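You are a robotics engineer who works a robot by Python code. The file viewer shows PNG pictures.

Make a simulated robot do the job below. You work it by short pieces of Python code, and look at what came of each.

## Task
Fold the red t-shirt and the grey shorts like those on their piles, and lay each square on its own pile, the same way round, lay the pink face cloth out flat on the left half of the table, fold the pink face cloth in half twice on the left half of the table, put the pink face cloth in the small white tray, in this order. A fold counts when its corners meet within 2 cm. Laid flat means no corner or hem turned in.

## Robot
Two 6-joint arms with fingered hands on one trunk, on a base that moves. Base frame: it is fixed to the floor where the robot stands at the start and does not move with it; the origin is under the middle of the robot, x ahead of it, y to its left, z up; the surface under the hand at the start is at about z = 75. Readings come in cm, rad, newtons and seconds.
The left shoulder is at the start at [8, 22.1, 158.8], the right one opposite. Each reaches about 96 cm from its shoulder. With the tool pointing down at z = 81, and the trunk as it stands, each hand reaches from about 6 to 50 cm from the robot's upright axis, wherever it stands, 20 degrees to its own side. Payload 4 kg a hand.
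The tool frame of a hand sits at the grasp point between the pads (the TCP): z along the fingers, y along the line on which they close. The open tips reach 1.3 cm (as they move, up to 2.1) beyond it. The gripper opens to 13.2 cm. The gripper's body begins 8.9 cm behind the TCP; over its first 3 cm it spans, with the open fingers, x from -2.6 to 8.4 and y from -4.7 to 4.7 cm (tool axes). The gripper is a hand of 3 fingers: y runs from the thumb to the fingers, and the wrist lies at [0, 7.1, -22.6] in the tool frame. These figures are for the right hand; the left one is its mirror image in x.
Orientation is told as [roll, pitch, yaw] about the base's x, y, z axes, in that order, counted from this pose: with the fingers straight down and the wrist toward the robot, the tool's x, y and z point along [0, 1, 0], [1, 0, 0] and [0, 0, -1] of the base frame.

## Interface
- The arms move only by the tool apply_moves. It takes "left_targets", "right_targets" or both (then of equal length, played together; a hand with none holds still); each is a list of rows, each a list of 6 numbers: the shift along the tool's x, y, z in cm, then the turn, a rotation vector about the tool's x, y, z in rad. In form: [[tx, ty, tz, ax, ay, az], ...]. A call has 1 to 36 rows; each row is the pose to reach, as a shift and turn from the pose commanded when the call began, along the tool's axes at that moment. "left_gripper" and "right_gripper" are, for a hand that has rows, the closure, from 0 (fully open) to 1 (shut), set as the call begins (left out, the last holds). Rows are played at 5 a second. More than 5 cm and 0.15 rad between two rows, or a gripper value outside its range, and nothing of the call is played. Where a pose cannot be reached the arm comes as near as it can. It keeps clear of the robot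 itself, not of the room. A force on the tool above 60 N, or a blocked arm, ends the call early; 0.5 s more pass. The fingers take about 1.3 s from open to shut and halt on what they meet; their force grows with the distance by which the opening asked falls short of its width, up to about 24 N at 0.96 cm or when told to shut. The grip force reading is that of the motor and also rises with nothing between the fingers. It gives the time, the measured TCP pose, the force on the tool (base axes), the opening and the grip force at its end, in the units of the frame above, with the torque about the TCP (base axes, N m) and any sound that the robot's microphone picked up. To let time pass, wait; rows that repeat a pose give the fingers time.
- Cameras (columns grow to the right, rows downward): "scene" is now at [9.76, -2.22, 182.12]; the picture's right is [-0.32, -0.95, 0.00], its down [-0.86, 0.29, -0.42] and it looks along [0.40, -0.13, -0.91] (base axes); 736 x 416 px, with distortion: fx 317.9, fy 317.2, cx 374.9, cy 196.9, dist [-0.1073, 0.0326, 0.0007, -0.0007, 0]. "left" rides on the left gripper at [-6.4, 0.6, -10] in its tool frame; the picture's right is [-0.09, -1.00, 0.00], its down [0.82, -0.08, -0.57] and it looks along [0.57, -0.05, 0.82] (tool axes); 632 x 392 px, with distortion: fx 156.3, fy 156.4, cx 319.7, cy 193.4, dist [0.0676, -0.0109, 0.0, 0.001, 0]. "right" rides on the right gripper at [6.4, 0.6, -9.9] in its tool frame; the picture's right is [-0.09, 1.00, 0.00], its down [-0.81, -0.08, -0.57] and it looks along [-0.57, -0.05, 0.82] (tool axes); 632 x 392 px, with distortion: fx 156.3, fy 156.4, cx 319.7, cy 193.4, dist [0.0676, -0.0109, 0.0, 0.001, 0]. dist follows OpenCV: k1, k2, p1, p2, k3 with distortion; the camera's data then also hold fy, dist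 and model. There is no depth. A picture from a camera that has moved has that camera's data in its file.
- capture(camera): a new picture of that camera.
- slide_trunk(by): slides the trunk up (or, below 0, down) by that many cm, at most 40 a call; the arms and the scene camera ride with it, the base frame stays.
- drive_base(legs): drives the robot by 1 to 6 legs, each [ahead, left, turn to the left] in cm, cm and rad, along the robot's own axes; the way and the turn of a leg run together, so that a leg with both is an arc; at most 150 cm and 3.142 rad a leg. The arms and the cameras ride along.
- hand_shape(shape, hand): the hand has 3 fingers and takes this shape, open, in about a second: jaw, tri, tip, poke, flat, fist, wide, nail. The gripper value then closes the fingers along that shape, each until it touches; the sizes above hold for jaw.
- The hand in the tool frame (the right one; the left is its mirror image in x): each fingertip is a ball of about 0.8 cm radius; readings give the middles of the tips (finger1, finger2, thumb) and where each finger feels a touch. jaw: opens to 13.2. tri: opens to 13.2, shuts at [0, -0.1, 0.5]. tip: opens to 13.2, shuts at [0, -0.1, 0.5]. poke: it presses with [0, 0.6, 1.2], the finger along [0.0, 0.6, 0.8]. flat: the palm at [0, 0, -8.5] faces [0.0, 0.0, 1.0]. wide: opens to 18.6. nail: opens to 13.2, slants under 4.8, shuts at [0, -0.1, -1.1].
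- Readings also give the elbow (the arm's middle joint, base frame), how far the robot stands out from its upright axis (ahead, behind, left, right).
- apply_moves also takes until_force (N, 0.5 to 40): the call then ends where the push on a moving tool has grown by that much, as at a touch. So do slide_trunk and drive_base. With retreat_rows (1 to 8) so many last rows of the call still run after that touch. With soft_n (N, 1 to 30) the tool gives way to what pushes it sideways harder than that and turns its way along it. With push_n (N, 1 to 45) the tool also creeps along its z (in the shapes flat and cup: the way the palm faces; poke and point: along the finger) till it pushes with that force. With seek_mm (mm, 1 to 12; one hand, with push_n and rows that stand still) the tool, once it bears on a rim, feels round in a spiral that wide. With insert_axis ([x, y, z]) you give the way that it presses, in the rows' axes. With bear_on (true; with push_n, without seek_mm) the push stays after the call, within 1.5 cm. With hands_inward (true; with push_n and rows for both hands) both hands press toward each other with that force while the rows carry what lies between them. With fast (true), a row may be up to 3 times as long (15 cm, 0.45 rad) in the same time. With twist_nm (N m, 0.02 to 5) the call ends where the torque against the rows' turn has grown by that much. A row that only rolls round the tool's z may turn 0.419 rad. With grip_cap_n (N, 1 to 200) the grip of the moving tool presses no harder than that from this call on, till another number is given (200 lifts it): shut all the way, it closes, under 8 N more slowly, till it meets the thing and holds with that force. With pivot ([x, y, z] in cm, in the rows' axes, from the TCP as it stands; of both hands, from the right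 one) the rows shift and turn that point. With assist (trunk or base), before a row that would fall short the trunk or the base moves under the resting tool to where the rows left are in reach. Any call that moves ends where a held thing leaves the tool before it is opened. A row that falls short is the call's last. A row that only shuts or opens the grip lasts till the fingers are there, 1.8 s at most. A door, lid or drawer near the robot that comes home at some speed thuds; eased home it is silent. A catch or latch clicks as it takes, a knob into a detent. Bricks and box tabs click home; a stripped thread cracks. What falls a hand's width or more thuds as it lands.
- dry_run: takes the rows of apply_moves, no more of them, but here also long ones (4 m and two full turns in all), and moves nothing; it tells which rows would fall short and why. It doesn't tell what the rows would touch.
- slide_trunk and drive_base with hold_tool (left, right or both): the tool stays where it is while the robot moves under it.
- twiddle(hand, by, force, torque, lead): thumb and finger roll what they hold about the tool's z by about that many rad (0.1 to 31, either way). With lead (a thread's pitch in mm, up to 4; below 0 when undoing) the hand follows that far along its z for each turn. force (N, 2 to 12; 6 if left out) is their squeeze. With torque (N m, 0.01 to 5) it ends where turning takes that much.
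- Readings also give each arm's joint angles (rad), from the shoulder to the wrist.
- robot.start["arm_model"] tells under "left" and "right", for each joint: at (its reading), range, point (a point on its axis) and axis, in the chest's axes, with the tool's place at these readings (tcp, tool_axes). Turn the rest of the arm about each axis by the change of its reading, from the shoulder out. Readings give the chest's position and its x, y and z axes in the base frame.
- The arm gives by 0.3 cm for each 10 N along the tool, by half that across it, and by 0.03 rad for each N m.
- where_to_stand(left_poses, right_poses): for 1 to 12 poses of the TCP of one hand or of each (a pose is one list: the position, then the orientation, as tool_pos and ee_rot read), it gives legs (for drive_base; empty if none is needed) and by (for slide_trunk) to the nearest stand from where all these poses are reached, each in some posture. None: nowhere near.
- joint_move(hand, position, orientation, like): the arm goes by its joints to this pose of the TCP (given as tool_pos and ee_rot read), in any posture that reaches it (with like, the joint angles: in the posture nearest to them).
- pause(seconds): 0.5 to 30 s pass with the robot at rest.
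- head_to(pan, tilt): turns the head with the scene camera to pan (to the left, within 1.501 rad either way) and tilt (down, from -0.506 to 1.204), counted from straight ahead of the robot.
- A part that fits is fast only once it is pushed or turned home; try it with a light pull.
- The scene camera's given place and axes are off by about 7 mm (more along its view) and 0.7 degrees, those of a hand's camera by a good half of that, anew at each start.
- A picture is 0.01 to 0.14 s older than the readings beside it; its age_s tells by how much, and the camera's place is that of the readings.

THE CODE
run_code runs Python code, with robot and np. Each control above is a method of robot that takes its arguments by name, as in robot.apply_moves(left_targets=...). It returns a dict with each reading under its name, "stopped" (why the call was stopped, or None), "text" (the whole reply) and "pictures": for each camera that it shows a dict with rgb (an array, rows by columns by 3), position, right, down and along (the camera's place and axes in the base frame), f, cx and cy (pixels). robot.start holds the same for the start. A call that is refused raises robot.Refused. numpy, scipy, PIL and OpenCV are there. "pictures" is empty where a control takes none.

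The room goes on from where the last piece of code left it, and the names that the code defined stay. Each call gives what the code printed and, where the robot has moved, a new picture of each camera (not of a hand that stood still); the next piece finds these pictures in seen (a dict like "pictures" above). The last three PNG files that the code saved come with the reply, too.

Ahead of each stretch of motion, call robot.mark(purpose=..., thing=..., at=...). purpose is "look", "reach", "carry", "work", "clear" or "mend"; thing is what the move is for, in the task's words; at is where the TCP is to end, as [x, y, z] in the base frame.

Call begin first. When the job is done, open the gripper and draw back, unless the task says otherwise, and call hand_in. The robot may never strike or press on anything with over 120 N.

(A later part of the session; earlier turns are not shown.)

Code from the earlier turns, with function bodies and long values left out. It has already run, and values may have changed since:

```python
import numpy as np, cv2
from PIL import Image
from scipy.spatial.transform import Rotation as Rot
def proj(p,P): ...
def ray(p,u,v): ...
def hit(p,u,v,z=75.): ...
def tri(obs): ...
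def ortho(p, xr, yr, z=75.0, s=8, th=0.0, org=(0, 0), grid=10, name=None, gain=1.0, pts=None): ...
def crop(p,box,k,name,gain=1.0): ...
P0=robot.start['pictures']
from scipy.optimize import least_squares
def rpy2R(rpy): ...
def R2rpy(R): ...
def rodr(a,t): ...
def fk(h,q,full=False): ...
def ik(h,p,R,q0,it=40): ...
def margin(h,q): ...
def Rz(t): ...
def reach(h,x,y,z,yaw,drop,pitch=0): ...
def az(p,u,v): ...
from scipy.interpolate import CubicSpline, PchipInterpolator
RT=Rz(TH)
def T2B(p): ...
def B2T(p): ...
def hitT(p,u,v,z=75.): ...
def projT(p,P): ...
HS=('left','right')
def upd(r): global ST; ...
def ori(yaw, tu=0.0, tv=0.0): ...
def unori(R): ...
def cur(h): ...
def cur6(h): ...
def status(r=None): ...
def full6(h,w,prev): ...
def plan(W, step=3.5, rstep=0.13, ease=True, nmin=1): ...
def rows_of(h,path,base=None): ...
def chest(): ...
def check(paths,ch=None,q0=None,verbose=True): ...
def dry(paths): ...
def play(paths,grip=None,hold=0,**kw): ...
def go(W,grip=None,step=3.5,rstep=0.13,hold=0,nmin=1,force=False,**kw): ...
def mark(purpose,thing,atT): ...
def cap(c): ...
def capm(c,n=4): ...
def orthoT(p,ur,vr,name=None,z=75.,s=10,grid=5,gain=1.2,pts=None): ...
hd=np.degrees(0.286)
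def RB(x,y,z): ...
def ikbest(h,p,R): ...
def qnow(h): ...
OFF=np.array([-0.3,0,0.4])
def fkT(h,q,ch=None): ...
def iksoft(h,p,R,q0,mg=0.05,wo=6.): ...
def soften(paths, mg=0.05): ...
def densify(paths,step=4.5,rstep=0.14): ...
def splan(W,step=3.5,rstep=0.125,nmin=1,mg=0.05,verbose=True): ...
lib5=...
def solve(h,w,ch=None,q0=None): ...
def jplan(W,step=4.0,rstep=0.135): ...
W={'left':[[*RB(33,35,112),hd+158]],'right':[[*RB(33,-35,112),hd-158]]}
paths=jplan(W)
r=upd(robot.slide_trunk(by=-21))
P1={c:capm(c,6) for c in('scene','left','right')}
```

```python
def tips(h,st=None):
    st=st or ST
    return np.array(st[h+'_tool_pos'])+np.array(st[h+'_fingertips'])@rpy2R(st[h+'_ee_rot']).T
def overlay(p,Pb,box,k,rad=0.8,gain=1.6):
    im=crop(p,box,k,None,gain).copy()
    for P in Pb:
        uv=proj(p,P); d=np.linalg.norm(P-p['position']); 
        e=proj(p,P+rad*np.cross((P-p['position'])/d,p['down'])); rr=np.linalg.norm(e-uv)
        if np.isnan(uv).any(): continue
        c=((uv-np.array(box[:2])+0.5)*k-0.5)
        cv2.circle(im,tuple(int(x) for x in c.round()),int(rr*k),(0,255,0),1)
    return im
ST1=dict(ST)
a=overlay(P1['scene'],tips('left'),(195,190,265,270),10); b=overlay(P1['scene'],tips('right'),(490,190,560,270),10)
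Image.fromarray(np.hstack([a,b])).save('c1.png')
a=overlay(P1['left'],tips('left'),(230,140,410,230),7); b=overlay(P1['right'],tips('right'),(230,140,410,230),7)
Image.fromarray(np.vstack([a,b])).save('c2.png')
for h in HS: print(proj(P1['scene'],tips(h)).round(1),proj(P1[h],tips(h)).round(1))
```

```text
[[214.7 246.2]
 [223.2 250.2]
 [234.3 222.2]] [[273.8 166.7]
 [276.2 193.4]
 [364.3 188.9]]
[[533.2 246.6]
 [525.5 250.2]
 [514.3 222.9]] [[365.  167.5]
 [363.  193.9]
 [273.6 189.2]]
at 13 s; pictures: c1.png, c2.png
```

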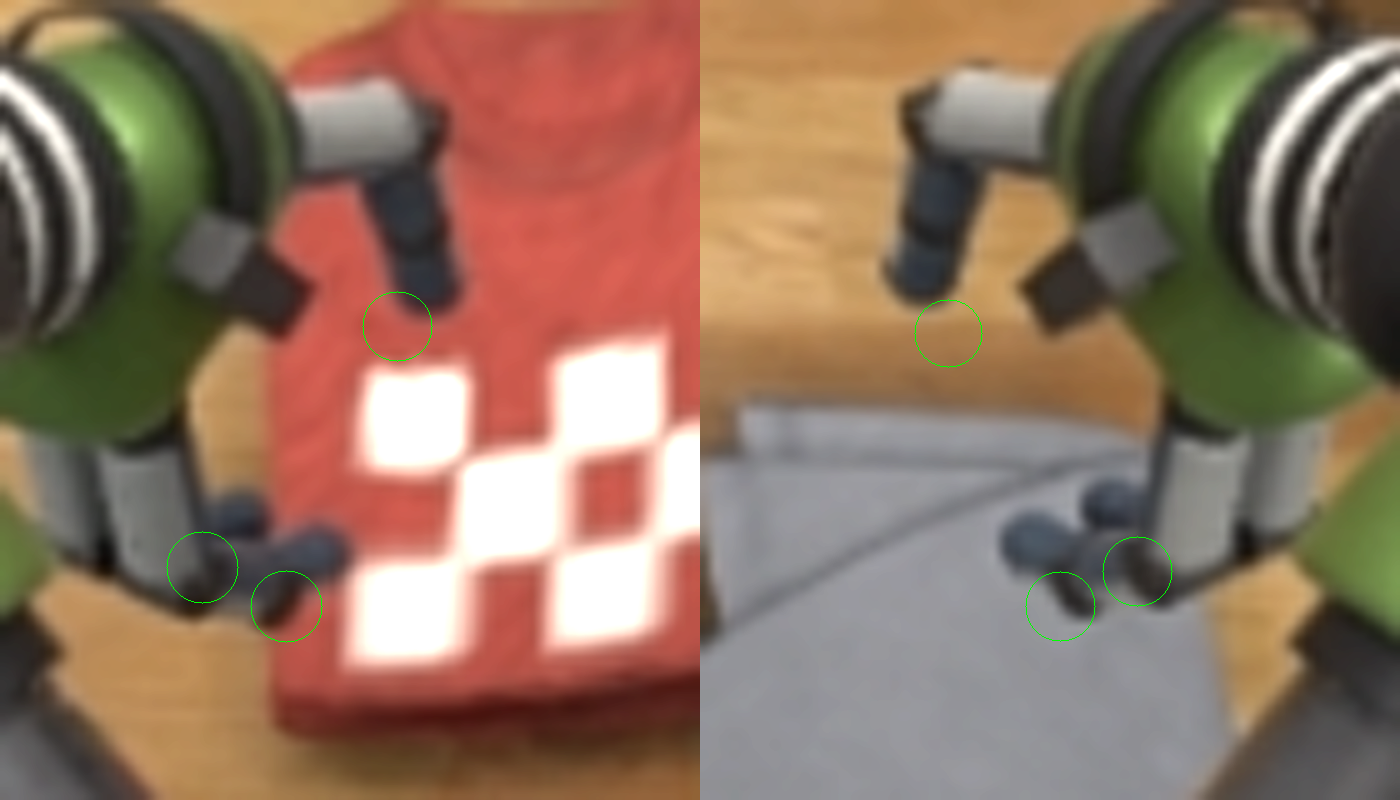

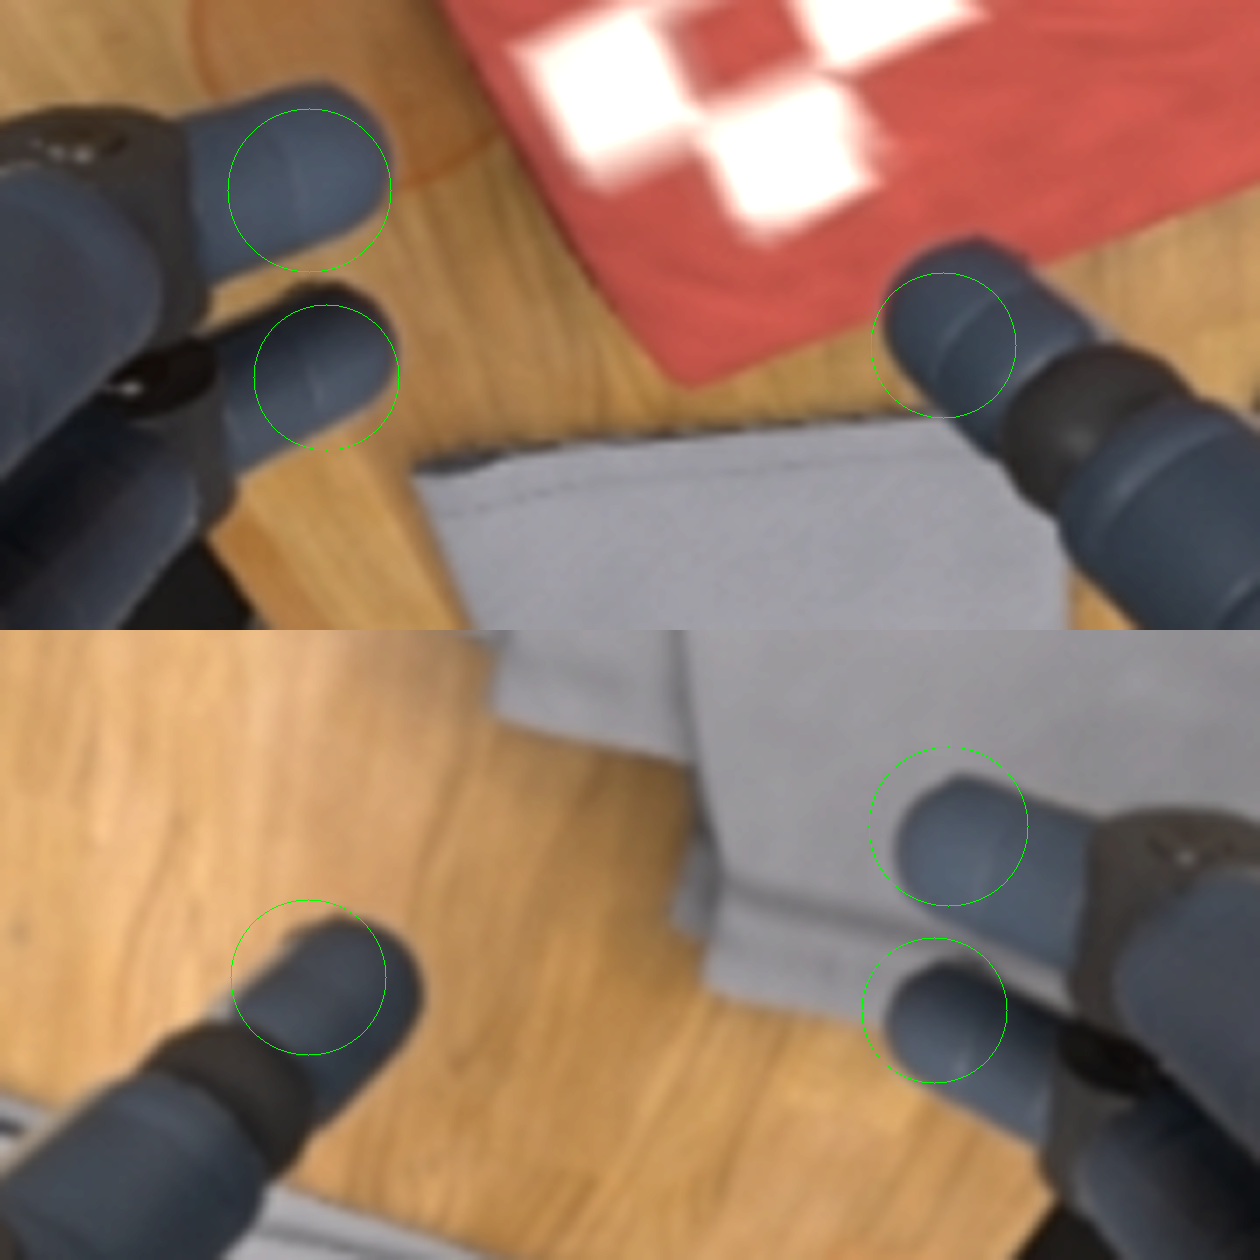

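```python
def corr(p,x):
    q=dict(p); A=np.array([p['right'],p['down'],p['along']]).T
    q['position']=np.asarray(p['position'])+A@x[:3]; A2=A@Rot.from_rotvec(x[3:6]).as_matrix()
    q['right'],q['down'],q['along']=A2.T; return q
def wood(im):
    hsv=cv2.cvtColor(im,cv2.COLOR_RGB2HSV); return (hsv[...,0]>=10)&(hsv[...,0]<=25)&(hsv[...,1]>70)&(hsv[...,2]>60)
def matches(pa,pb,z,s=6,half=27,srch=16,thr=0.75):
    ur=(25,110);vr=(-92,68)
    A=orthoT(pa,ur,vr,z=z,s=s,grid=0,gain=1);B=orthoT(pb,ur,vr,z=z,s=s,grid=0,gain=1)
    ma,mb=wood(A),wood(B)
    f=lambda im:(lambda g:cv2.GaussianBlur(g,(0,0),1.6)-cv2.GaussianBlur(g,(0,0),10))(np.log(im.astype(np.float32).mean(2)+5))
    a,b=f(A),f(B); out=[]
    for r in range(half+srch,A.shape[0]-half-srch,18):
        for c in range(half+srch,A.shape[1]-half-srch,18):
            if ma[r-half-6:r+half+6,c-half-6:c+half+6].mean()<0.995 or mb[r-half-srch:r+half+srch,c-half-srch:c+half+srch].mean()<0.99: continue
            m=cv2.matchTemplate(b[r-half-srch:r+half+srch,c-half-srch:c+half+srch],a[r-half:r+half,c-half:c+half],cv2.TM_CCOEFF_NORMED)
            i,j=np.unravel_index(m.argmax(),m.shape)
            if m[i,j]<thr or min(i,j)<3 or max(i,j)>2*srch-3: continue
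            if m[i,j]-max(m[i,j-3],m[i,j+3])<0.02 or m[i,j]-max(m[i-3,j],m[i+3,j])<0.02: continue
            di=0.5*(m[i-1,j]-m[i+1,j])/(m[i-1,j]-2*m[i,j]+m[i+1,j]);dj=0.5*(m[i,j-1]-m[i,j+1])/(m[i,j-1]-2*m[i,j]+m[i,j+1])
            Pa=np.array([ur[1]-r/s,vr[1]-c/s,z]);Pb=np.array([ur[1]-(r+i+di-srch)/s,vr[1]-(c+j+dj-srch)/s,z])
            out.append((projT(pa,Pa),projT(pb,Pb),Pa,Pb))
    return out
FT=[('scene',P1['scene'],tips('left',ST1),[(218.3,241.5),(226.3,244.5),(237.5,217.8)]),('scene',P1['scene'],tips('right',ST1),[(530.5,240.2),(522.6,243.8),(511.5,216.7)]),
    ('left',P1['left'],tips('left',ST1),[(274.6,162.4),(276.7,189.9),(366.3,183.9)]),('right',P1['right'],tips('right',ST1),[(368.1,170.7),(365.6,196),(279.6,190.7)])]
CAL={c:np.zeros(6) for c in('scene','left','right')}; ZT=75.
PAIRS=[(P0,'scene','left'),(P0,'scene','right'),(P1,'scene','left'),(P1,'scene','right')]
def hitv(p,uv,z):
    und=cv2.undistortPointsIter(np.array(uv,float).reshape(-1,1,2),np.array([[p['f'],0,p['cx']],[0,p['fy'],p['cy']],[0,0,1.]]),np.array(p['dist']),None,None,(3,100,1e-9)).reshape(-1,2)
    d=und[:,:1]*p['right']+und[:,1:]*p['down']+p['along']; return p['position']+d*((z-p['position'][2])/d[:,2:])
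def bundle(its=2,zfix=None):
    global ZT
    for it in range(its):
        MM=[(P,a,b,matches(corr(P[a],CAL[a]),corr(P[b],CAL[b]),ZT)) for P,a,b in PAIRS]; print([len(m[3]) for m in MM])
        def res(x):
            C={'scene':x[:6],'left':x[6:12],'right':x[12:18]};z=x[18];r=[]
            for c,p,X,uv in FT: r+=list(((proj(corr(p,C[c]),X)-np.array(uv))/(0.6 if c=='scene' else 1.2)).ravel())
            for P,a,b,m in MM:
                if m: r+=list(((hitv(corr(P[a],C[a]),[k[0] for k in m],z)-hitv(corr(P[b],C[b]),[k[1] for k in m],z))[:,:2]/0.3).ravel())
            r+=list(x[:6]/[.7,.7,1.2,.012,.012,.012])+list(x[6:12]/[.4,.4,.6,.007,.007,.007])+list(x[12:18]/[.4,.4,.6,.007,.007,.007])+[(z-75)/1.5 if zfix is None else (z-zfix)/0.05]
            return np.array(r)
        s=least_squares(res,np.r_[CAL['scene'],CAL['left'],CAL['right'],ZT],loss='soft_l1')
        CAL['scene'],CAL['left'],CAL['right'],ZT=s.x[:6],s.x[6:12],s.x[12:18],s.x[18]
        print({k:v.round(3) for k,v in CAL.items()},ZT,'rms',np.sqrt(np.mean(s.fun**2)).round(2)); 
    print(s.fun[:24].round(1))
bundle(3)
```

```text
[0, 7, 26, 34]
{'scene': array([-0.052,  0.077, -1.482, -0.014,  0.001,  0.006]), 'left': array([-0.079,  0.254,  0.191, -0.003, -0.001, -0.004]), 'right': array([-0.4  , -0.023, -0.432,  0.009,  0.006, -0.008])} 75.16994345334436 rms 0.33
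[0, 8, 22, 40]
{'scene': array([-0.086,  0.093, -1.458, -0.014,  0.001,  0.006]), 'left': array([-0.082,  0.263,  0.179, -0.002, -0.001, -0.004]), 'right': array([-0.403, -0.027, -0.48 ,  0.009,  0.006, -0.009])} 75.19333446664338 rms 0.32
[0, 8, 22, 38]
{'scene': array([-0.076,  0.091, -1.457, -0.014,  0.001,  0.006]), 'left': array([-0.081,  0.263,  0.178, -0.002, -0.001, -0.004]), 'right': array([-0.402, -0.025, -0.477,  0.009,  0.006, -0.009])} 75.18880949086893 rms 0.32
[-0.2 -0.2  0.4  1.1 -0.7 -0.1 -0.4 -0.3  0.1 -0.5  0.4  0.3 -0.1 -0.3  0.  -0.3 -0.   1.1 -0.4  0.1 -0.3 -0.  -0.1  0. ]
at 13 s; pictures: none, as the robot has not moved
```

```python
ZT=75.19
def C(c,n=4): return corr(capm(c,n),CAL[c])
def SN(c): return corr(seen[c],CAL[c])
Q1={c:corr(P1[c],CAL[c]) for c in P1}; Q0={c:corr(P0[c],CAL[c]) for c in P0}
orthoT(Q1['scene'],(30,88),(-15,35),'o_s.png',s=20,grid=5,z=ZT+0.5,gain=1.4)
# pile heights by two views
def sidebyside(ims,name): 
    H=max(i.shape[0] for i in ims); Image.fromarray(np.hstack([np.pad(i,((0,H-i.shape[0]),(0,4),(0,0))) for i in ims])).save(name)
sidebyside([orthoT(p,(26,58),(-45,-15),z=78,s=16,gain=1.5) for p in(Q0['scene'],Q0['right'],Q1['right'])],'o_r.png')
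sidebyside([orthoT(p,(38,72),(27,57),z=78.5,s=16,gain=1.5) for p in(Q1['scene'],Q0['left'],Q1['left'])],'o_l.png')
```

```text
at 13 s; pictures: o_s.png, o_r.png, o_l.png
```

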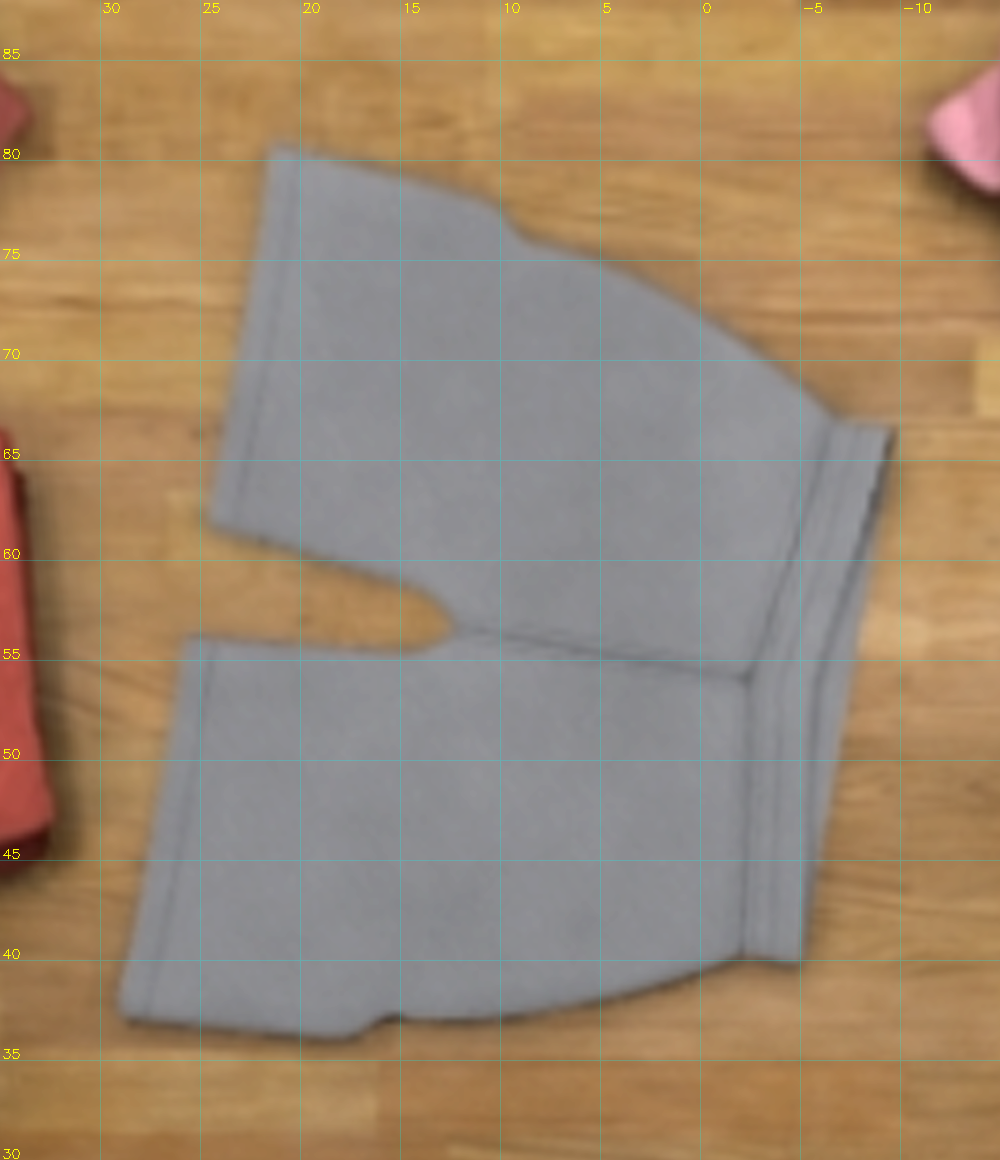

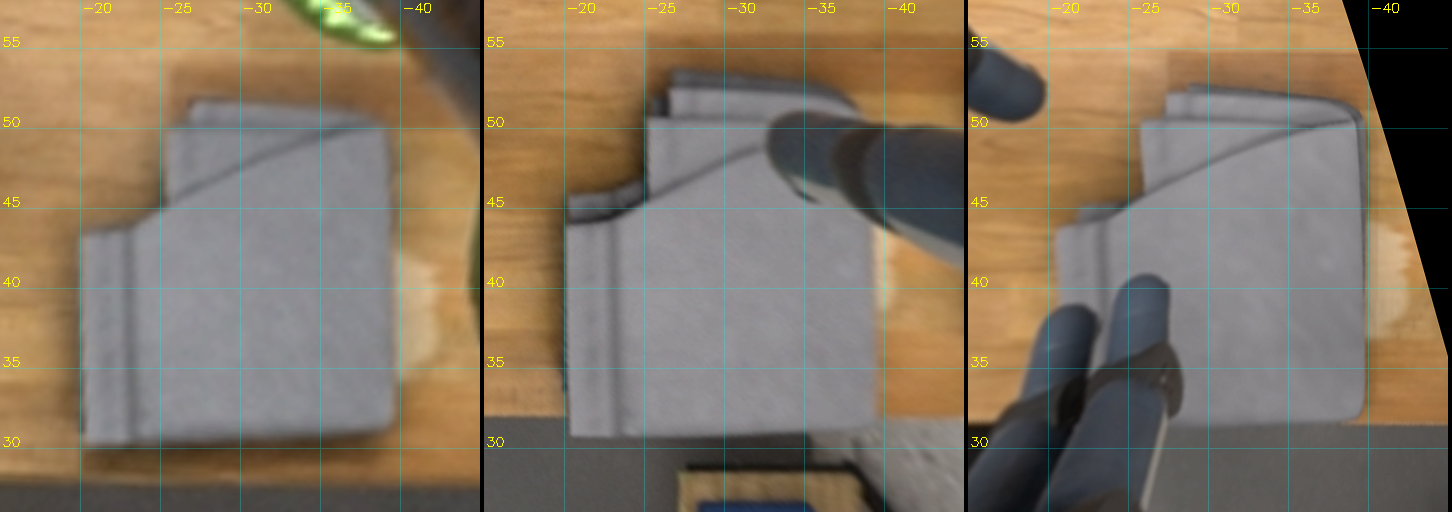

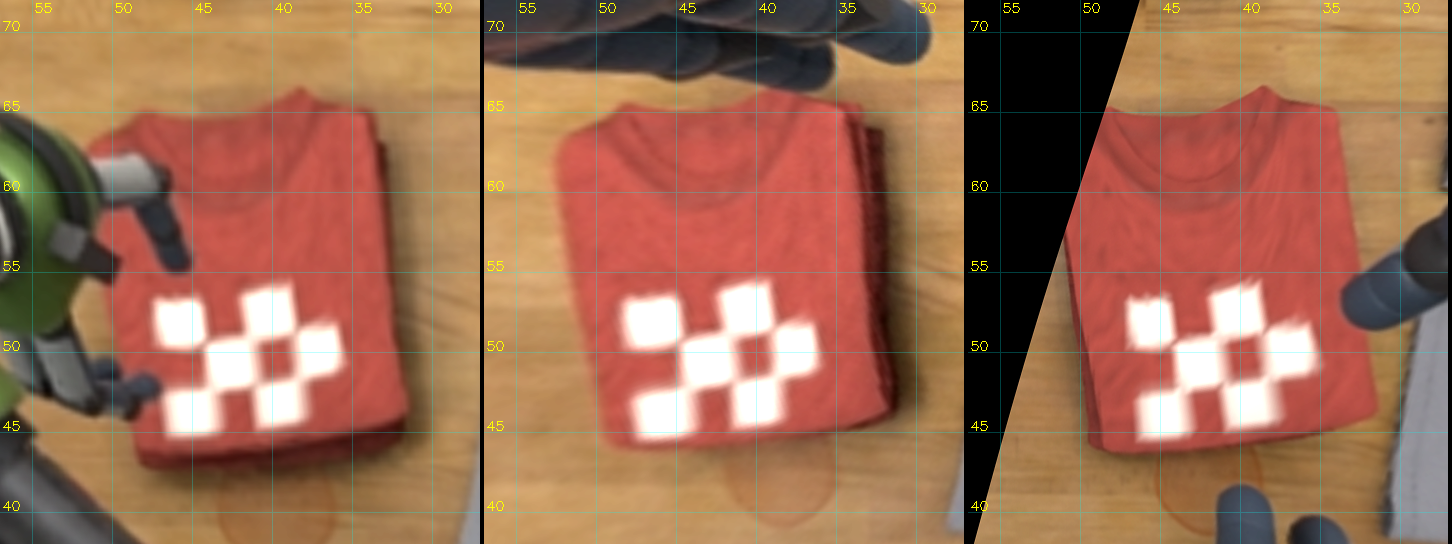

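```python
def ydir(yaw): return np.array([np.cos(np.radians(yaw)),np.sin(np.radians(yaw))])
# fingers (two tips) right at the seam, thumb inside
yl,yr=158,-132
gl=np.array([37.4,27.0])-2.9*ydir(yl); gr=np.array([40.6,-3.7])-2.9*ydir(yr)
print(gl,gr)
W={'left':[[42,31,86,yl],[*gl,81,yl],[*gl,78.2,yl]],'right':[[44,-9,86,-140],[*gr,81,yr],[*gr,78.2,yr]]}
paths=plan(W); check(paths); dry(paths)
for h,w in(('left',[78,21,77,158]),('left',[58,24,92,158]),('right',[65,-7,77,-150]),('right',[53,-5,87,-140])):
    q,e=solve(h,w+[0,0]);print(h,w,round(e,2),q.round(2))
```

```text
[40.08883318 25.91364088] [42.54047876 -1.54488001]
 chk left n 11 err 0.02 margin [1.17 0.37 0.11 2.25 0.34 0.35] maxdq [0.16 0.07 0.08 0.09 0.13 0.15] |q5|min 0.84 elbow zmin 101 qend [-0.01 -0.76  2.24  0.32 -0.84  2.64]
 chk right n 11 err 0.02 margin [1.2  0.54 0.11 2.26 0.35 0.23] maxdq [0.18 0.07 0.08 0.07 0.1  0.11] |q5|min 0.93 elbow zmin 101 qend [-0.53 -0.57  2.16  0.25 -0.93  2.75]
left hand would fall short: row 3, 4, 5, 6, 7, 8, 9, 10, 11 (row 3: the arm would meet the robot's body; short by 1.7 cm and 0.0 rad; another posture of the arm reaches the last pose; with assist the robot looks for a place from which the rows are in reach)
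right hand would fall short: row 2, 3, 4, 5, 6, 7, 8, 9, 10, 11 (row 2: the arm would meet the robot's body; short by 0.4 cm and 0.0 rad; another posture of the arm reaches the last pose; with assist the robot looks for a place from which the rows are in reach)
left fingertips at the last pose, as now bent (base frame): [[44.0, 16.5, 77.5], [42.5, 14.6, 77.5], [48.7, 11.2, 77.6]]
right fingertips at the last pose, as now bent (base frame)
left [78, 21, 77, 158] 0.0 [-0.1   0.29  1.3   0.22 -0.92  2.79]
left [58, 24, 92, 158] 0.01 [-0.07 -0.17  2.29  0.2  -1.45  2.87]
right [65, -7, 77, -150] 0.0 [-0.14 -0.05  1.72  0.29 -1.03  2.69]
right [53, -5, 87, -140] 0.0 [-0.24 -0.31  2.25  0.3  -1.31  2.7 ]
at 13 s; pictures: scene
```

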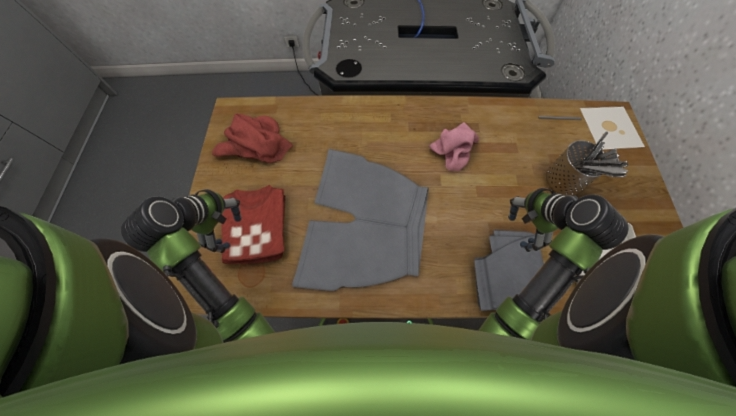

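```python
import re
def dry_ok(h,w):
    r=robot.dry_run(**{h+'_targets':rows_of(h,[np.array(w,float)])}); return 'every row is in reach' in r['text'], r['text']
def q2w(h,q):
    p,R=fkT(h,q); return np.r_[p,unori(R)]
for q4 in(2.2,1.7):
  for j1 in(0.9,0.6,0.3,0,-0.3,-0.6,-0.9):
    lo,hi=-1.1,0.3
    for i in range(6):
        m=(lo+hi)/2; ok,t=dry_ok('left',q2w('left',np.array([j1,m,q4,0.5,-1.0,2.3])))
        if ok: hi=m
        else: lo=m
    print(q4,j1,round(hi,2),q2w('left',np.array([j1,hi,q4,0.5,-1.0,2.3])).round(0))
```

```text
2.2 0.9 -0.4 [  48.   53.   85. -168.   10.   13.]
2.2 0.6 -0.4 [ 54.  44.  85. 175.  14.   9.]
2.2 0.3 -0.38 [ 59.  35.  86. 158.  17.   5.]
2.2 0 -0.36 [ 60.  24.  87. 141.  19.  -0.]
2.2 -0.3 -0.23 [ 63.  12.  92. 124.  25.  -8.]
2.2 -0.6 0.1 [ 66.  -6. 109. 107.  37. -26.]
2.2 -0.9 0.3 [ 57. -21. 120.  89.  35. -44.]
1.7 0.9 -0.36 [  42.   45.   66. -168.   -6.   -8.]
1.7 0.6 -0.38 [ 45.  38.  66. 175.  -9.  -6.]
1.7 0.3 -0.36 [ 48.  32.  66. 158.  -9.  -3.]
1.7 0 -0.29 [ 52.  24.  68. 141.  -6.   0.]
1.7 -0.3 -0.18 [ 57.  14.  72. 124.   0.  -0.]
1.7 -0.6 0.06 [ 63.  -4.  82. 107.  12.  -8.]
1.7 -0.9 0.3 [ 58. -23.  96.  89.  17. -22.]
at 13 s; pictures: scene
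```

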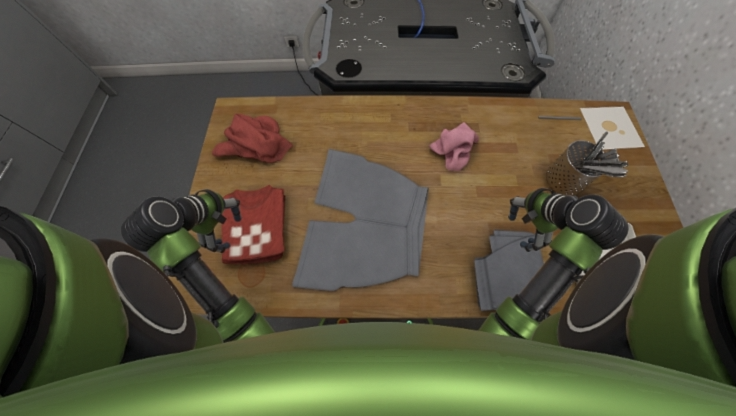

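```python
def first_bad(h,Q):
    rows=rows_of(h,[q2w(h,q) for q in Q]); r=robot.dry_run(**{h+'_targets':rows}); t=r['text']
    if 'every row is in reach' in t: return None,''
    m=re.search(r'\(row (\d+): ([^;]*);',t); return int(m.group(1))-1,m.group(2)
qn=qnow('left')
for j1 in(0.3,0,-0.15,-0.3,-0.45,-0.6,-0.75,-0.9,-1.1):
    a=np.array([j1,0.75 if j1<-0.5 else 0.35,1.3 if j1<-0.5 else 1.7,0.5,-1.3,2.3]); b=np.array([j1,a[1]-0.9,a[2]+0.8,0.5,-1.0,2.3])
    a0=a.copy();a0[0]=0.3
    Q=[qn+(a0-qn)*s for s in(.33,.66,1)]+[a0+(a-a0)*s for s in(.33,.66,1)]+[a+(b-a)*s for s in np.linspace(0,1,30)]
    i,why=first_bad('left',Q)
    print(j1,None if i is None else (i,Q[i].round(2),q2w('left',Q[i]).round(0)),why)
```

```text
0.3 (31, array([ 0.3 , -0.43,  2.39,  0.5 , -1.04,  2.3 ]), array([ 58.,  35.,  93., 157.,  23.,   7.])) the arm would meet the robot's body
0 None 
-0.15 None 
-0.3 None 
-0.45 None 
-0.6 None 
-0.75 None 
-0.9 None 
-1.1 (9, array([-1.1 ,  0.66,  1.38,  0.5 , -1.27,  2.3 ]), array([ 50., -35., 102.,  71.,   8., -14.])) the arm would meet the other arm
at 13 s; pictures: scene
```

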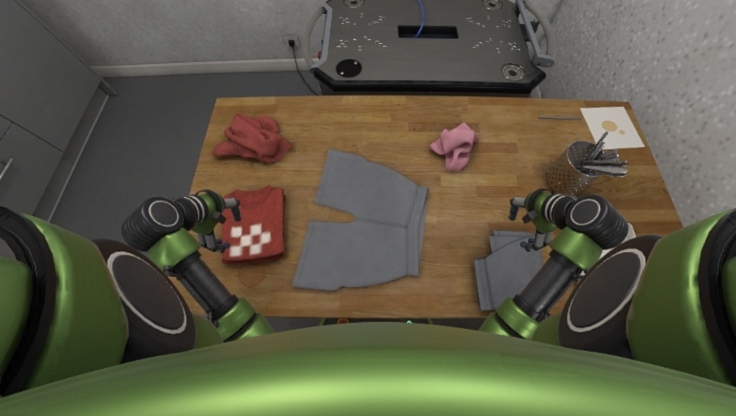

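```python
for j1 in(0.6,0.45,0.3,0.15,0,-0.15,-0.3,-0.45,-0.6,-0.75,-0.9):
    a=np.array([j1,-0.15,2.0,0.5,-1.3,2.3]); b=np.array([j1,-1.1,2.4,0.5,-0.7,2.3])
    a0=a.copy();a0[0]=0.6
    Q=[a0]+[a0+(a-a0)*s for s in(.2,.4,.6,.8,1)]+[a+(b-a)*s for s in np.linspace(0,1,30)]
    i,why=first_bad('left',Q)
    print(j1,None if i is None else (i,Q[i].round(2),q2w('left',Q[i]).round(0)),why)
```

```text
0.6 (15, array([ 0.6 , -0.44,  2.12,  0.5 , -1.11,  2.3 ]), array([ 49.,  41.,  80., 172.,   3.,   2.])) the arm would meet the robot's body
0.45 (15, array([ 0.45, -0.44,  2.12,  0.5 , -1.11,  2.3 ]), array([ 51.,  37.,  80., 164.,   3.,   2.])) the arm would meet the robot's body
0.3 (15, array([ 0.3 , -0.44,  2.12,  0.5 , -1.11,  2.3 ]), array([ 52.,  32.,  80., 155.,   4.,   1.])) the arm would meet the robot's body
0.15 (33, array([ 0.15, -1.03,  2.37,  0.5 , -0.74,  2.3 ]), array([ 33.,  27.,  81., 157.,   3.,   2.])) the arm would meet the robot's body
0 (35, array([ 0. , -1.1,  2.4,  0.5, -0.7,  2.3]), array([ 30.,  26.,  82., 149.,   3.,   1.])) the arm would meet the robot's body
-0.15 None 
-0.3 None 
-0.45 None 
-0.6 None 
-0.75 None 
-0.9 None
at 13 s; pictures: scene
```

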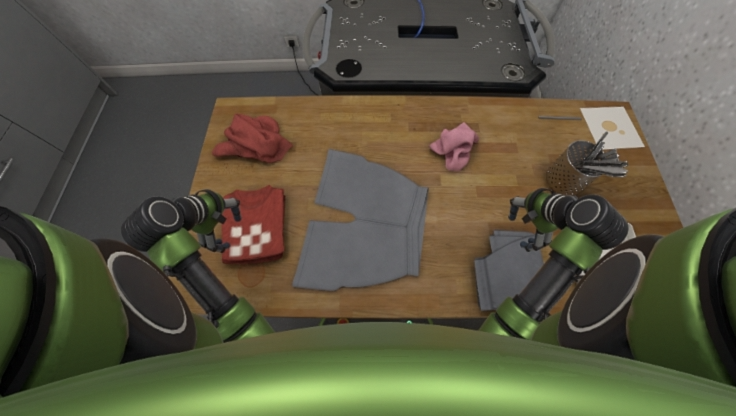

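```python
def dry(paths,show=True):
    r=robot.dry_run(**{h+'_targets':rows_of(h,p[:36]) for h,p in paths.items()}); t=[l[:260] for l in r['text'].split('\n') if 'fingertips' not in l]
    ok='every row is in reach' in r['text']
    if show or not ok: print('dry:',' | '.join(t))
    return ok
def safeplay(paths,grip=None,hold=0,**kw):
    if not dry(paths,False): check(paths); raise RuntimeError('dry run failed')
    return play(paths,grip,hold,**kw)
W={'left':[[50,31,87,yl],[43,26.5,83,yl],[*gl,80,yl],[*gl,78.2,yl]],'right':[[50,-16,87,-146],[45,-5,83,-135],[*gr,80,yr],[*gr,78.2,yr]]}
paths=plan(W); check(paths)
mark('reach','grey shorts',[*gl,76.6])
r=safeplay(paths,grip={'left':0.68,'right':0.68}); status()
print(r['left_fingertips'],r['right_fingertips'])
```

```text
chk left n 12 err 0.01 margin [1.21 0.38 0.18 2.27 0.37 0.34] maxdq [0.12 0.08 0.06 0.06 0.09 0.08] |q5|min 0.84 elbow zmin 101 qend [-0.01 -0.76  2.24  0.32 -0.84  2.63]
 chk right n 12 err 0.01 margin [1.21 0.58 0.19 2.26 0.36 0.24] maxdq [0.15 0.04 0.06 0.06 0.08 0.1 ] |q5|min 0.93 elbow zmin 101 qend [-0.53 -0.57  2.16  0.25 -0.93  2.75]
dry: left hand would fall short: row 4, 5, 6, 7, 8, 9, 10, 11, 12 (row 4: the arm would meet the robot's body; short by 1.9 cm and 0.0 rad; another posture of the arm reaches the last pose; with assist the robot looks for a place from which the rows are in reach) | right hand would fall short: row 4, 5, 6, 7, 8, 9, 10, 11, 12 (row 4: the arm would meet the robot's body; short by 1.4 cm and 0.017 rad; another posture of the arm reaches the last pose; with assist the robot looks for a place from which the rows are in reach
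 chk left n 12 err 0.01 margin [1.21 0.38 0.18 2.27 0.37 0.34] maxdq [0.12 0.08 0.06 0.06 0.09 0.08] |q5|min 0.84 elbow zmin 101 qend [-0.01 -0.76  2.24  0.32 -0.84  2.63]
 chk right n 12 err 0.01 margin [1.21 0.58 0.19 2.26 0.36 0.24] maxdq [0.15 0.04 0.06 0.06 0.08 0.1 ] |q5|min 0.93 elbow zmin 101 qend [-0.53 -0.57  2.16  0.25 -0.93  2.75]
Traceback (most recent call last):
  File "code19", line 13, in <module>
    r=safeplay(paths,grip={'left':0.68,'right':0.68}); status()
  File "code19", line 8, in safeplay
    if not dry(paths,False): check(paths); raise RuntimeError('dry run failed')
                                           ^^^^^^^^^^^^^^^^^^^^^^^^^^^^^^^^^^^^
RuntimeError: dry run failed
at 13 s; pictures: scene
```

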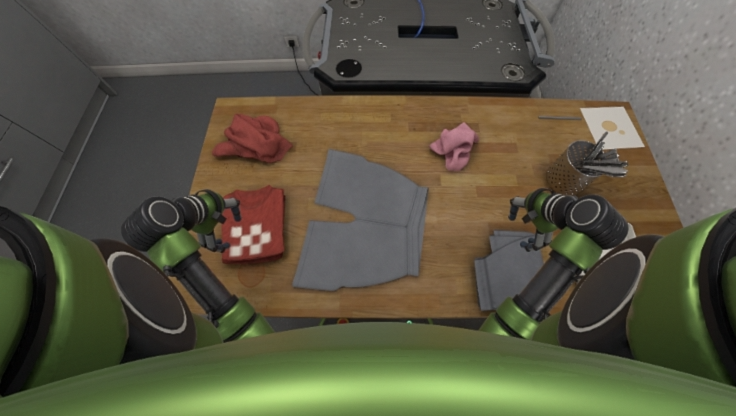

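```python
def bodyok(paths,ch=None,q0=None):
    o=check(paths,ch,q0,verbose=False); ok=True
    for h,(Q,e) in o.items():
        bad=[(i,Q[i,:2].round(2)) for i in range(1,len(Q)) if Q[i,0]>0.15 and Q[i,1]<-0.39]
        if bad: print('elbow rule',h,bad); ok=False
    return ok
W={'left':[[53,33,88,yl],[50,26.5,85,yl],[42,25.5,81.5,yl],[*gl,78.2,yl]],'right':[[53,-19,88,-150],[51,-11,85,-143],[44.5,-3,81.5,-134],[*gr,78.2,yr]]}
paths=plan(W); check(paths); bodyok(paths)
mark('reach','grey shorts',[*gl,76.6])
r=safeplay(paths,grip={'left':0.68,'right':0.68}); status()
print(r['left_fingertips'],r['right_fingertips'])
```

```text
chk left n 12 err 0.00 margin [1.22 0.39 0.2  2.28 0.36 0.27] maxdq [0.12 0.08 0.05 0.06 0.09 0.09] |q5|min 0.84 elbow zmin 101 qend [-0.01 -0.76  2.24  0.32 -0.84  2.63]
 chk right n 12 err 0.00 margin [1.22 0.58 0.2  2.27 0.36 0.25] maxdq [0.13 0.04 0.05 0.04 0.09 0.07] |q5|min 0.93 elbow zmin 101 qend [-0.53 -0.57  2.16  0.25 -0.93  2.75]
t 16.3 stopped None base [15.5  6.5] -0.294 chest z 137.72
  left [ 40.4  25.9  78.  157.8   0.2  -0.1] F [-0.1 -0.8  0.6] w 4.13 gf 0.0 q [-0.01 -0.76  2.22  0.33 -0.83  2.62]
  right [  42.6   -1.3   77.9 -132.2   -0.1    0.2] F [ 0.6  0.3 -0.2] w 4.14 gf 0.0 q [-0.54 -0.57  2.14  0.24 -0.91  2.76]
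[[-1.25, 2.99, 0.62], [1.23, 2.95, 0.59], [0.04, -3.0, 0.4]] [[1.22, 2.9, 0.59], [-1.18, 2.91, 0.59], [0.03, -2.93, 0.43]]
at 16 s; pictures: scene, right, left
```

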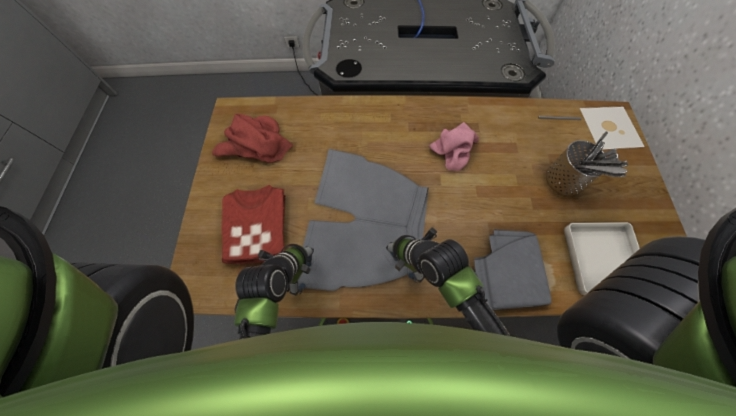

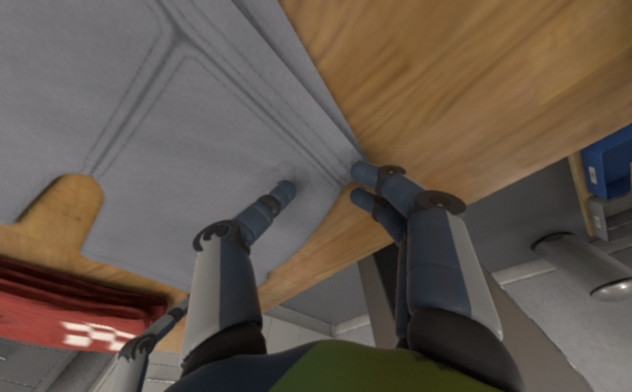

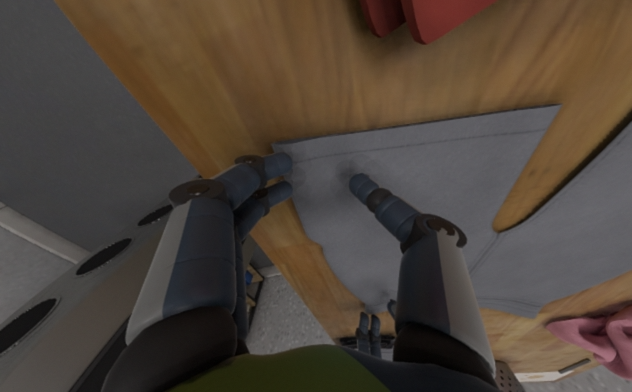

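```python
Q2={c:C(c,6) for c in('scene','left','right')}
def tipsT(h): return tips(h)@RT
def landing(h,p=None,z=None,r=9,s=30,gain=1.5):
    p=p or C(h,3); c=cur(h)[0]; 
    return orthoT(p,(round(c[0])-r,round(c[0])+r),(round(c[1])-r,round(c[1])+r),z=z or ZT+0.5,s=s,grid=2,gain=gain,pts=tipsT(h))
sidebyside([landing(h,Q2[h]) for h in HS],'c1.png')
sidebyside([crop(Q2['right'],(0,230,200,370),5,None,1.8),crop(Q2['left'],(330,0,520,60),4,None,1.8)],'c2.png')
orthoT(Q2['scene'],(25,80),(-80,-10),'o_s.png',s=16,z=78,gain=1.3)
for h in HS: print(tipsT(h).round(1))
```

```text
[[38.1 28.1 77.3]
 [37.2 25.8 77.4]
 [43.2 24.7 77.6]]
[[41.6 -4.3 77.3]
 [39.8 -2.7 77.3]
 [44.6  0.8 77.4]]
at 16 s; pictures: c1.png, c2.png, o_s.png
```

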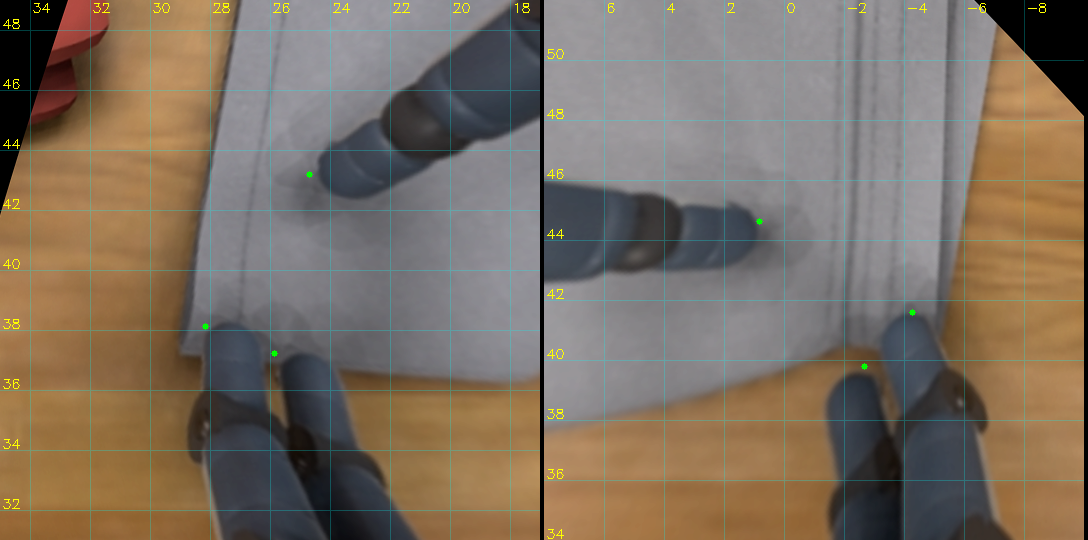

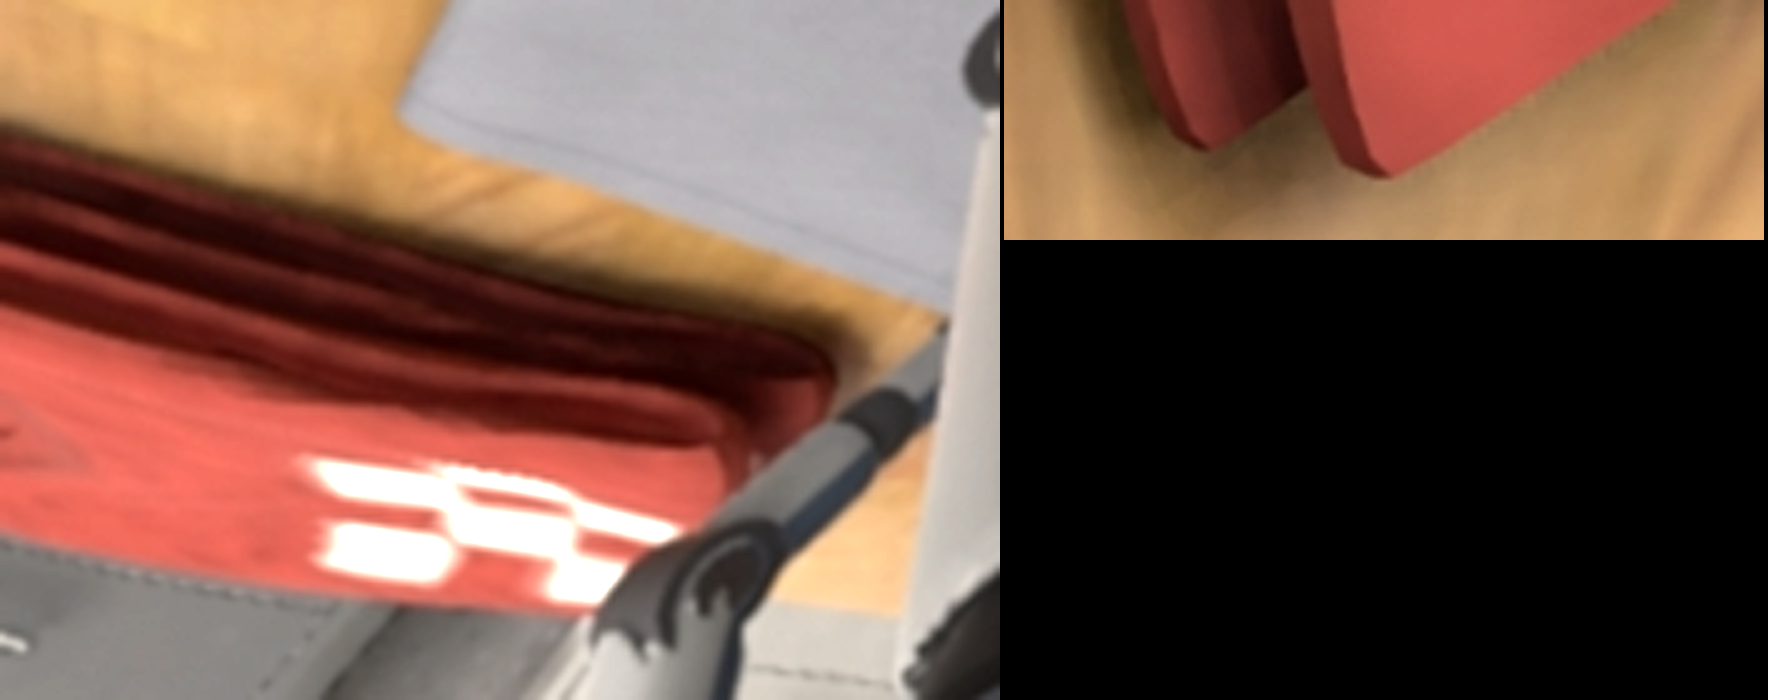

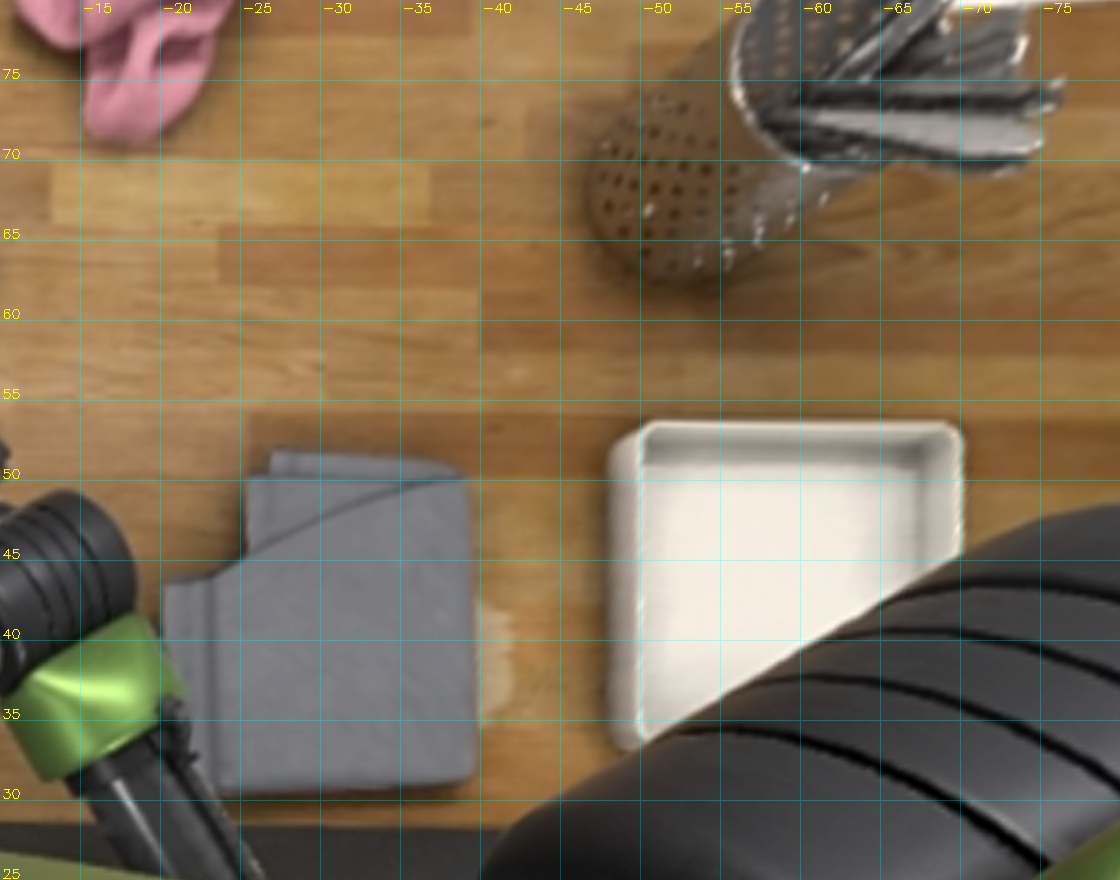

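```python
def still(hands,n,d=None):
    return {h+'_targets':[[0,0,0,0,0,0]]*n for h in hands}
mark('reach','grey shorts',[*gl,76.6])
l=cur6('left');rr_=cur6('right')
paths={'left':np.array([l+[-0.3,0,-0.8,0,0,0]]*4),'right':np.array([rr_+[0,0,-0.7,0,0,0]]*4)}
r=play(paths,push_n=7); status(); print(r['text'])
```

```text
t 17.5 stopped None base [15.5  6.5] -0.294 chest z 137.82
  left [ 40.   25.7  76.6 157.9   0.4  -0. ] F [-0.8  0.1 11.1] w 4.16 gf 0.1 q [-0.01 -0.75  2.18  0.34 -0.78  2.61]
  right [  42.5   -1.5   76.6 -132.2    0.1    0. ] F [-0.8 -0.2  7.5] w 4.17 gf 0.0 q [-0.55 -0.56  2.1   0.24 -0.88  2.75]
t: 17.5
left_tool_pos: [45.63, 13.4, 76.55]
left_ee_rot: [-0.002, 0.006, 2.469]
left_wrist_force: [-0.7, 0.3, 11.1]
left_mean force: [0.09, -0.17, 3.13]
left_torque: [0.12, 0.09, 0.02]
left_grip_width: 4.16
left_grip_force: 0.1
left_shape: jaw
left_fingertips: [[-1.14, 2.92, 0.51], [1.23, 2.95, 0.59], [0.04, -3.0, 0.4]]
left_joint angles: [-0.012, -0.754, 0.0, 2.176, 0.339, -0.785, 2.608]
left_elbow: [8.3, 27.8, 108.18]
right_tool_pos: [40.4, -13.4, 76.58]
right_ee_rot: [0.001, 0.002, -2.593]
right_wrist_force: [-0.8, 0.0, 7.5]
right_mean force: [-0.51, 0.02, 3.33]
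right_torque: [-0.14, 0.13, -0.02]
right_grip_width: 4.17
right_grip_force: 0.0
right_shape: jaw
right_fingertips: [[1.23, 2.86, 0.43], [-1.18, 2.91, 0.59], [0.03, -2.93, 0.43]]
right_joint angles: [-0.545, -0.56, 0.0, 2.1, 0.244, -0.878, 2.754]
right_elbow: [1.42, -25.65, 103.78]
left joints allow a turn about the tool's z of: [0.349, -0.175]
right joints allow a turn about the tool's z of: [0.0, -1.745]
trunk travel left (down, up): [-63.0, 21.0]
robot x, y, heading: [16.74, 1.83, -0.294]
stands out: [34.4, 29.0, 29.3, 38.0]
chest position: [16.17, 2.08, 137.82]
chest axes: [[0.9585, -0.285, 0.0011], [0.285, 0.9585, 0.0003], [-0.0011, 0.0001, 1.0]]
head pan, tilt: [0.0, 1.127]
at 17 s; pictures: scene, right, left
```

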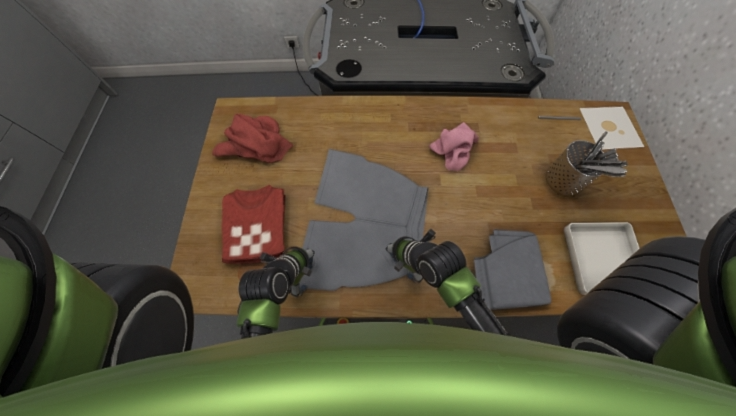

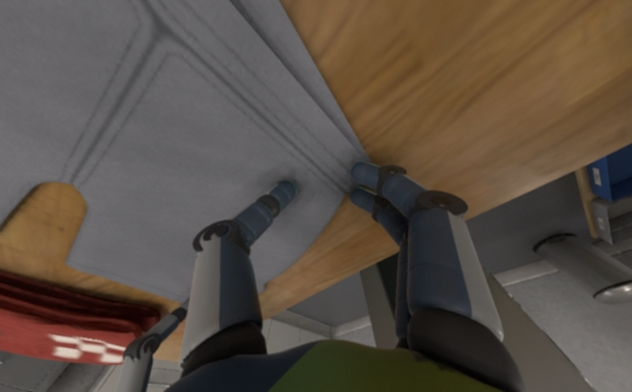

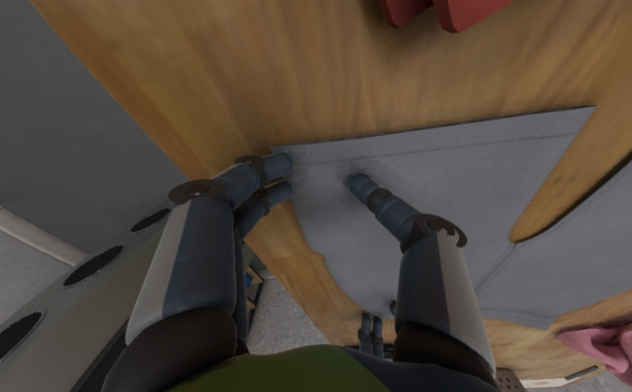

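```python
r=upd(robot.apply_moves(**still(HS,5),left_gripper=1.0,right_gripper=1.0,push_n=7,grip_cap_n=7)); status(); print(r['left_fingertips'],r['right_fingertips'])
def hands_view(name='h.png',hs=HS,box=(200,110,440,260),k=3.5,gain=1.5):
    sidebyside([crop(cap(h),box,k,None,gain) for h in hs],name)
hands_view()
```

```text
t 19.1 stopped None base [15.5  6.5] -0.294 chest z 137.79
  left [ 40.   25.7  76.6 157.8   0.6  -0.2] F [-0.2 -1.6  6.3] w 1.05 gf 0.1 q [-0.   -0.76  2.18  0.35 -0.78  2.59]
  right [  42.6   -1.4   76.6 -132.1    0.2    0.2] F [-0.4  1.1  5.9] w 1.26 gf 0.1 q [-0.55 -0.56  2.1   0.25 -0.87  2.75]
[[-1.2, 1.04, 0.49], [1.22, 0.71, 0.57], [-0.04, -2.19, 0.5]] [[1.21, 1.48, 0.52], [-1.2, 0.6, 0.49], [-0.05, -1.87, 0.37]]
at 19 s; pictures: scene, right, left, h.png
```

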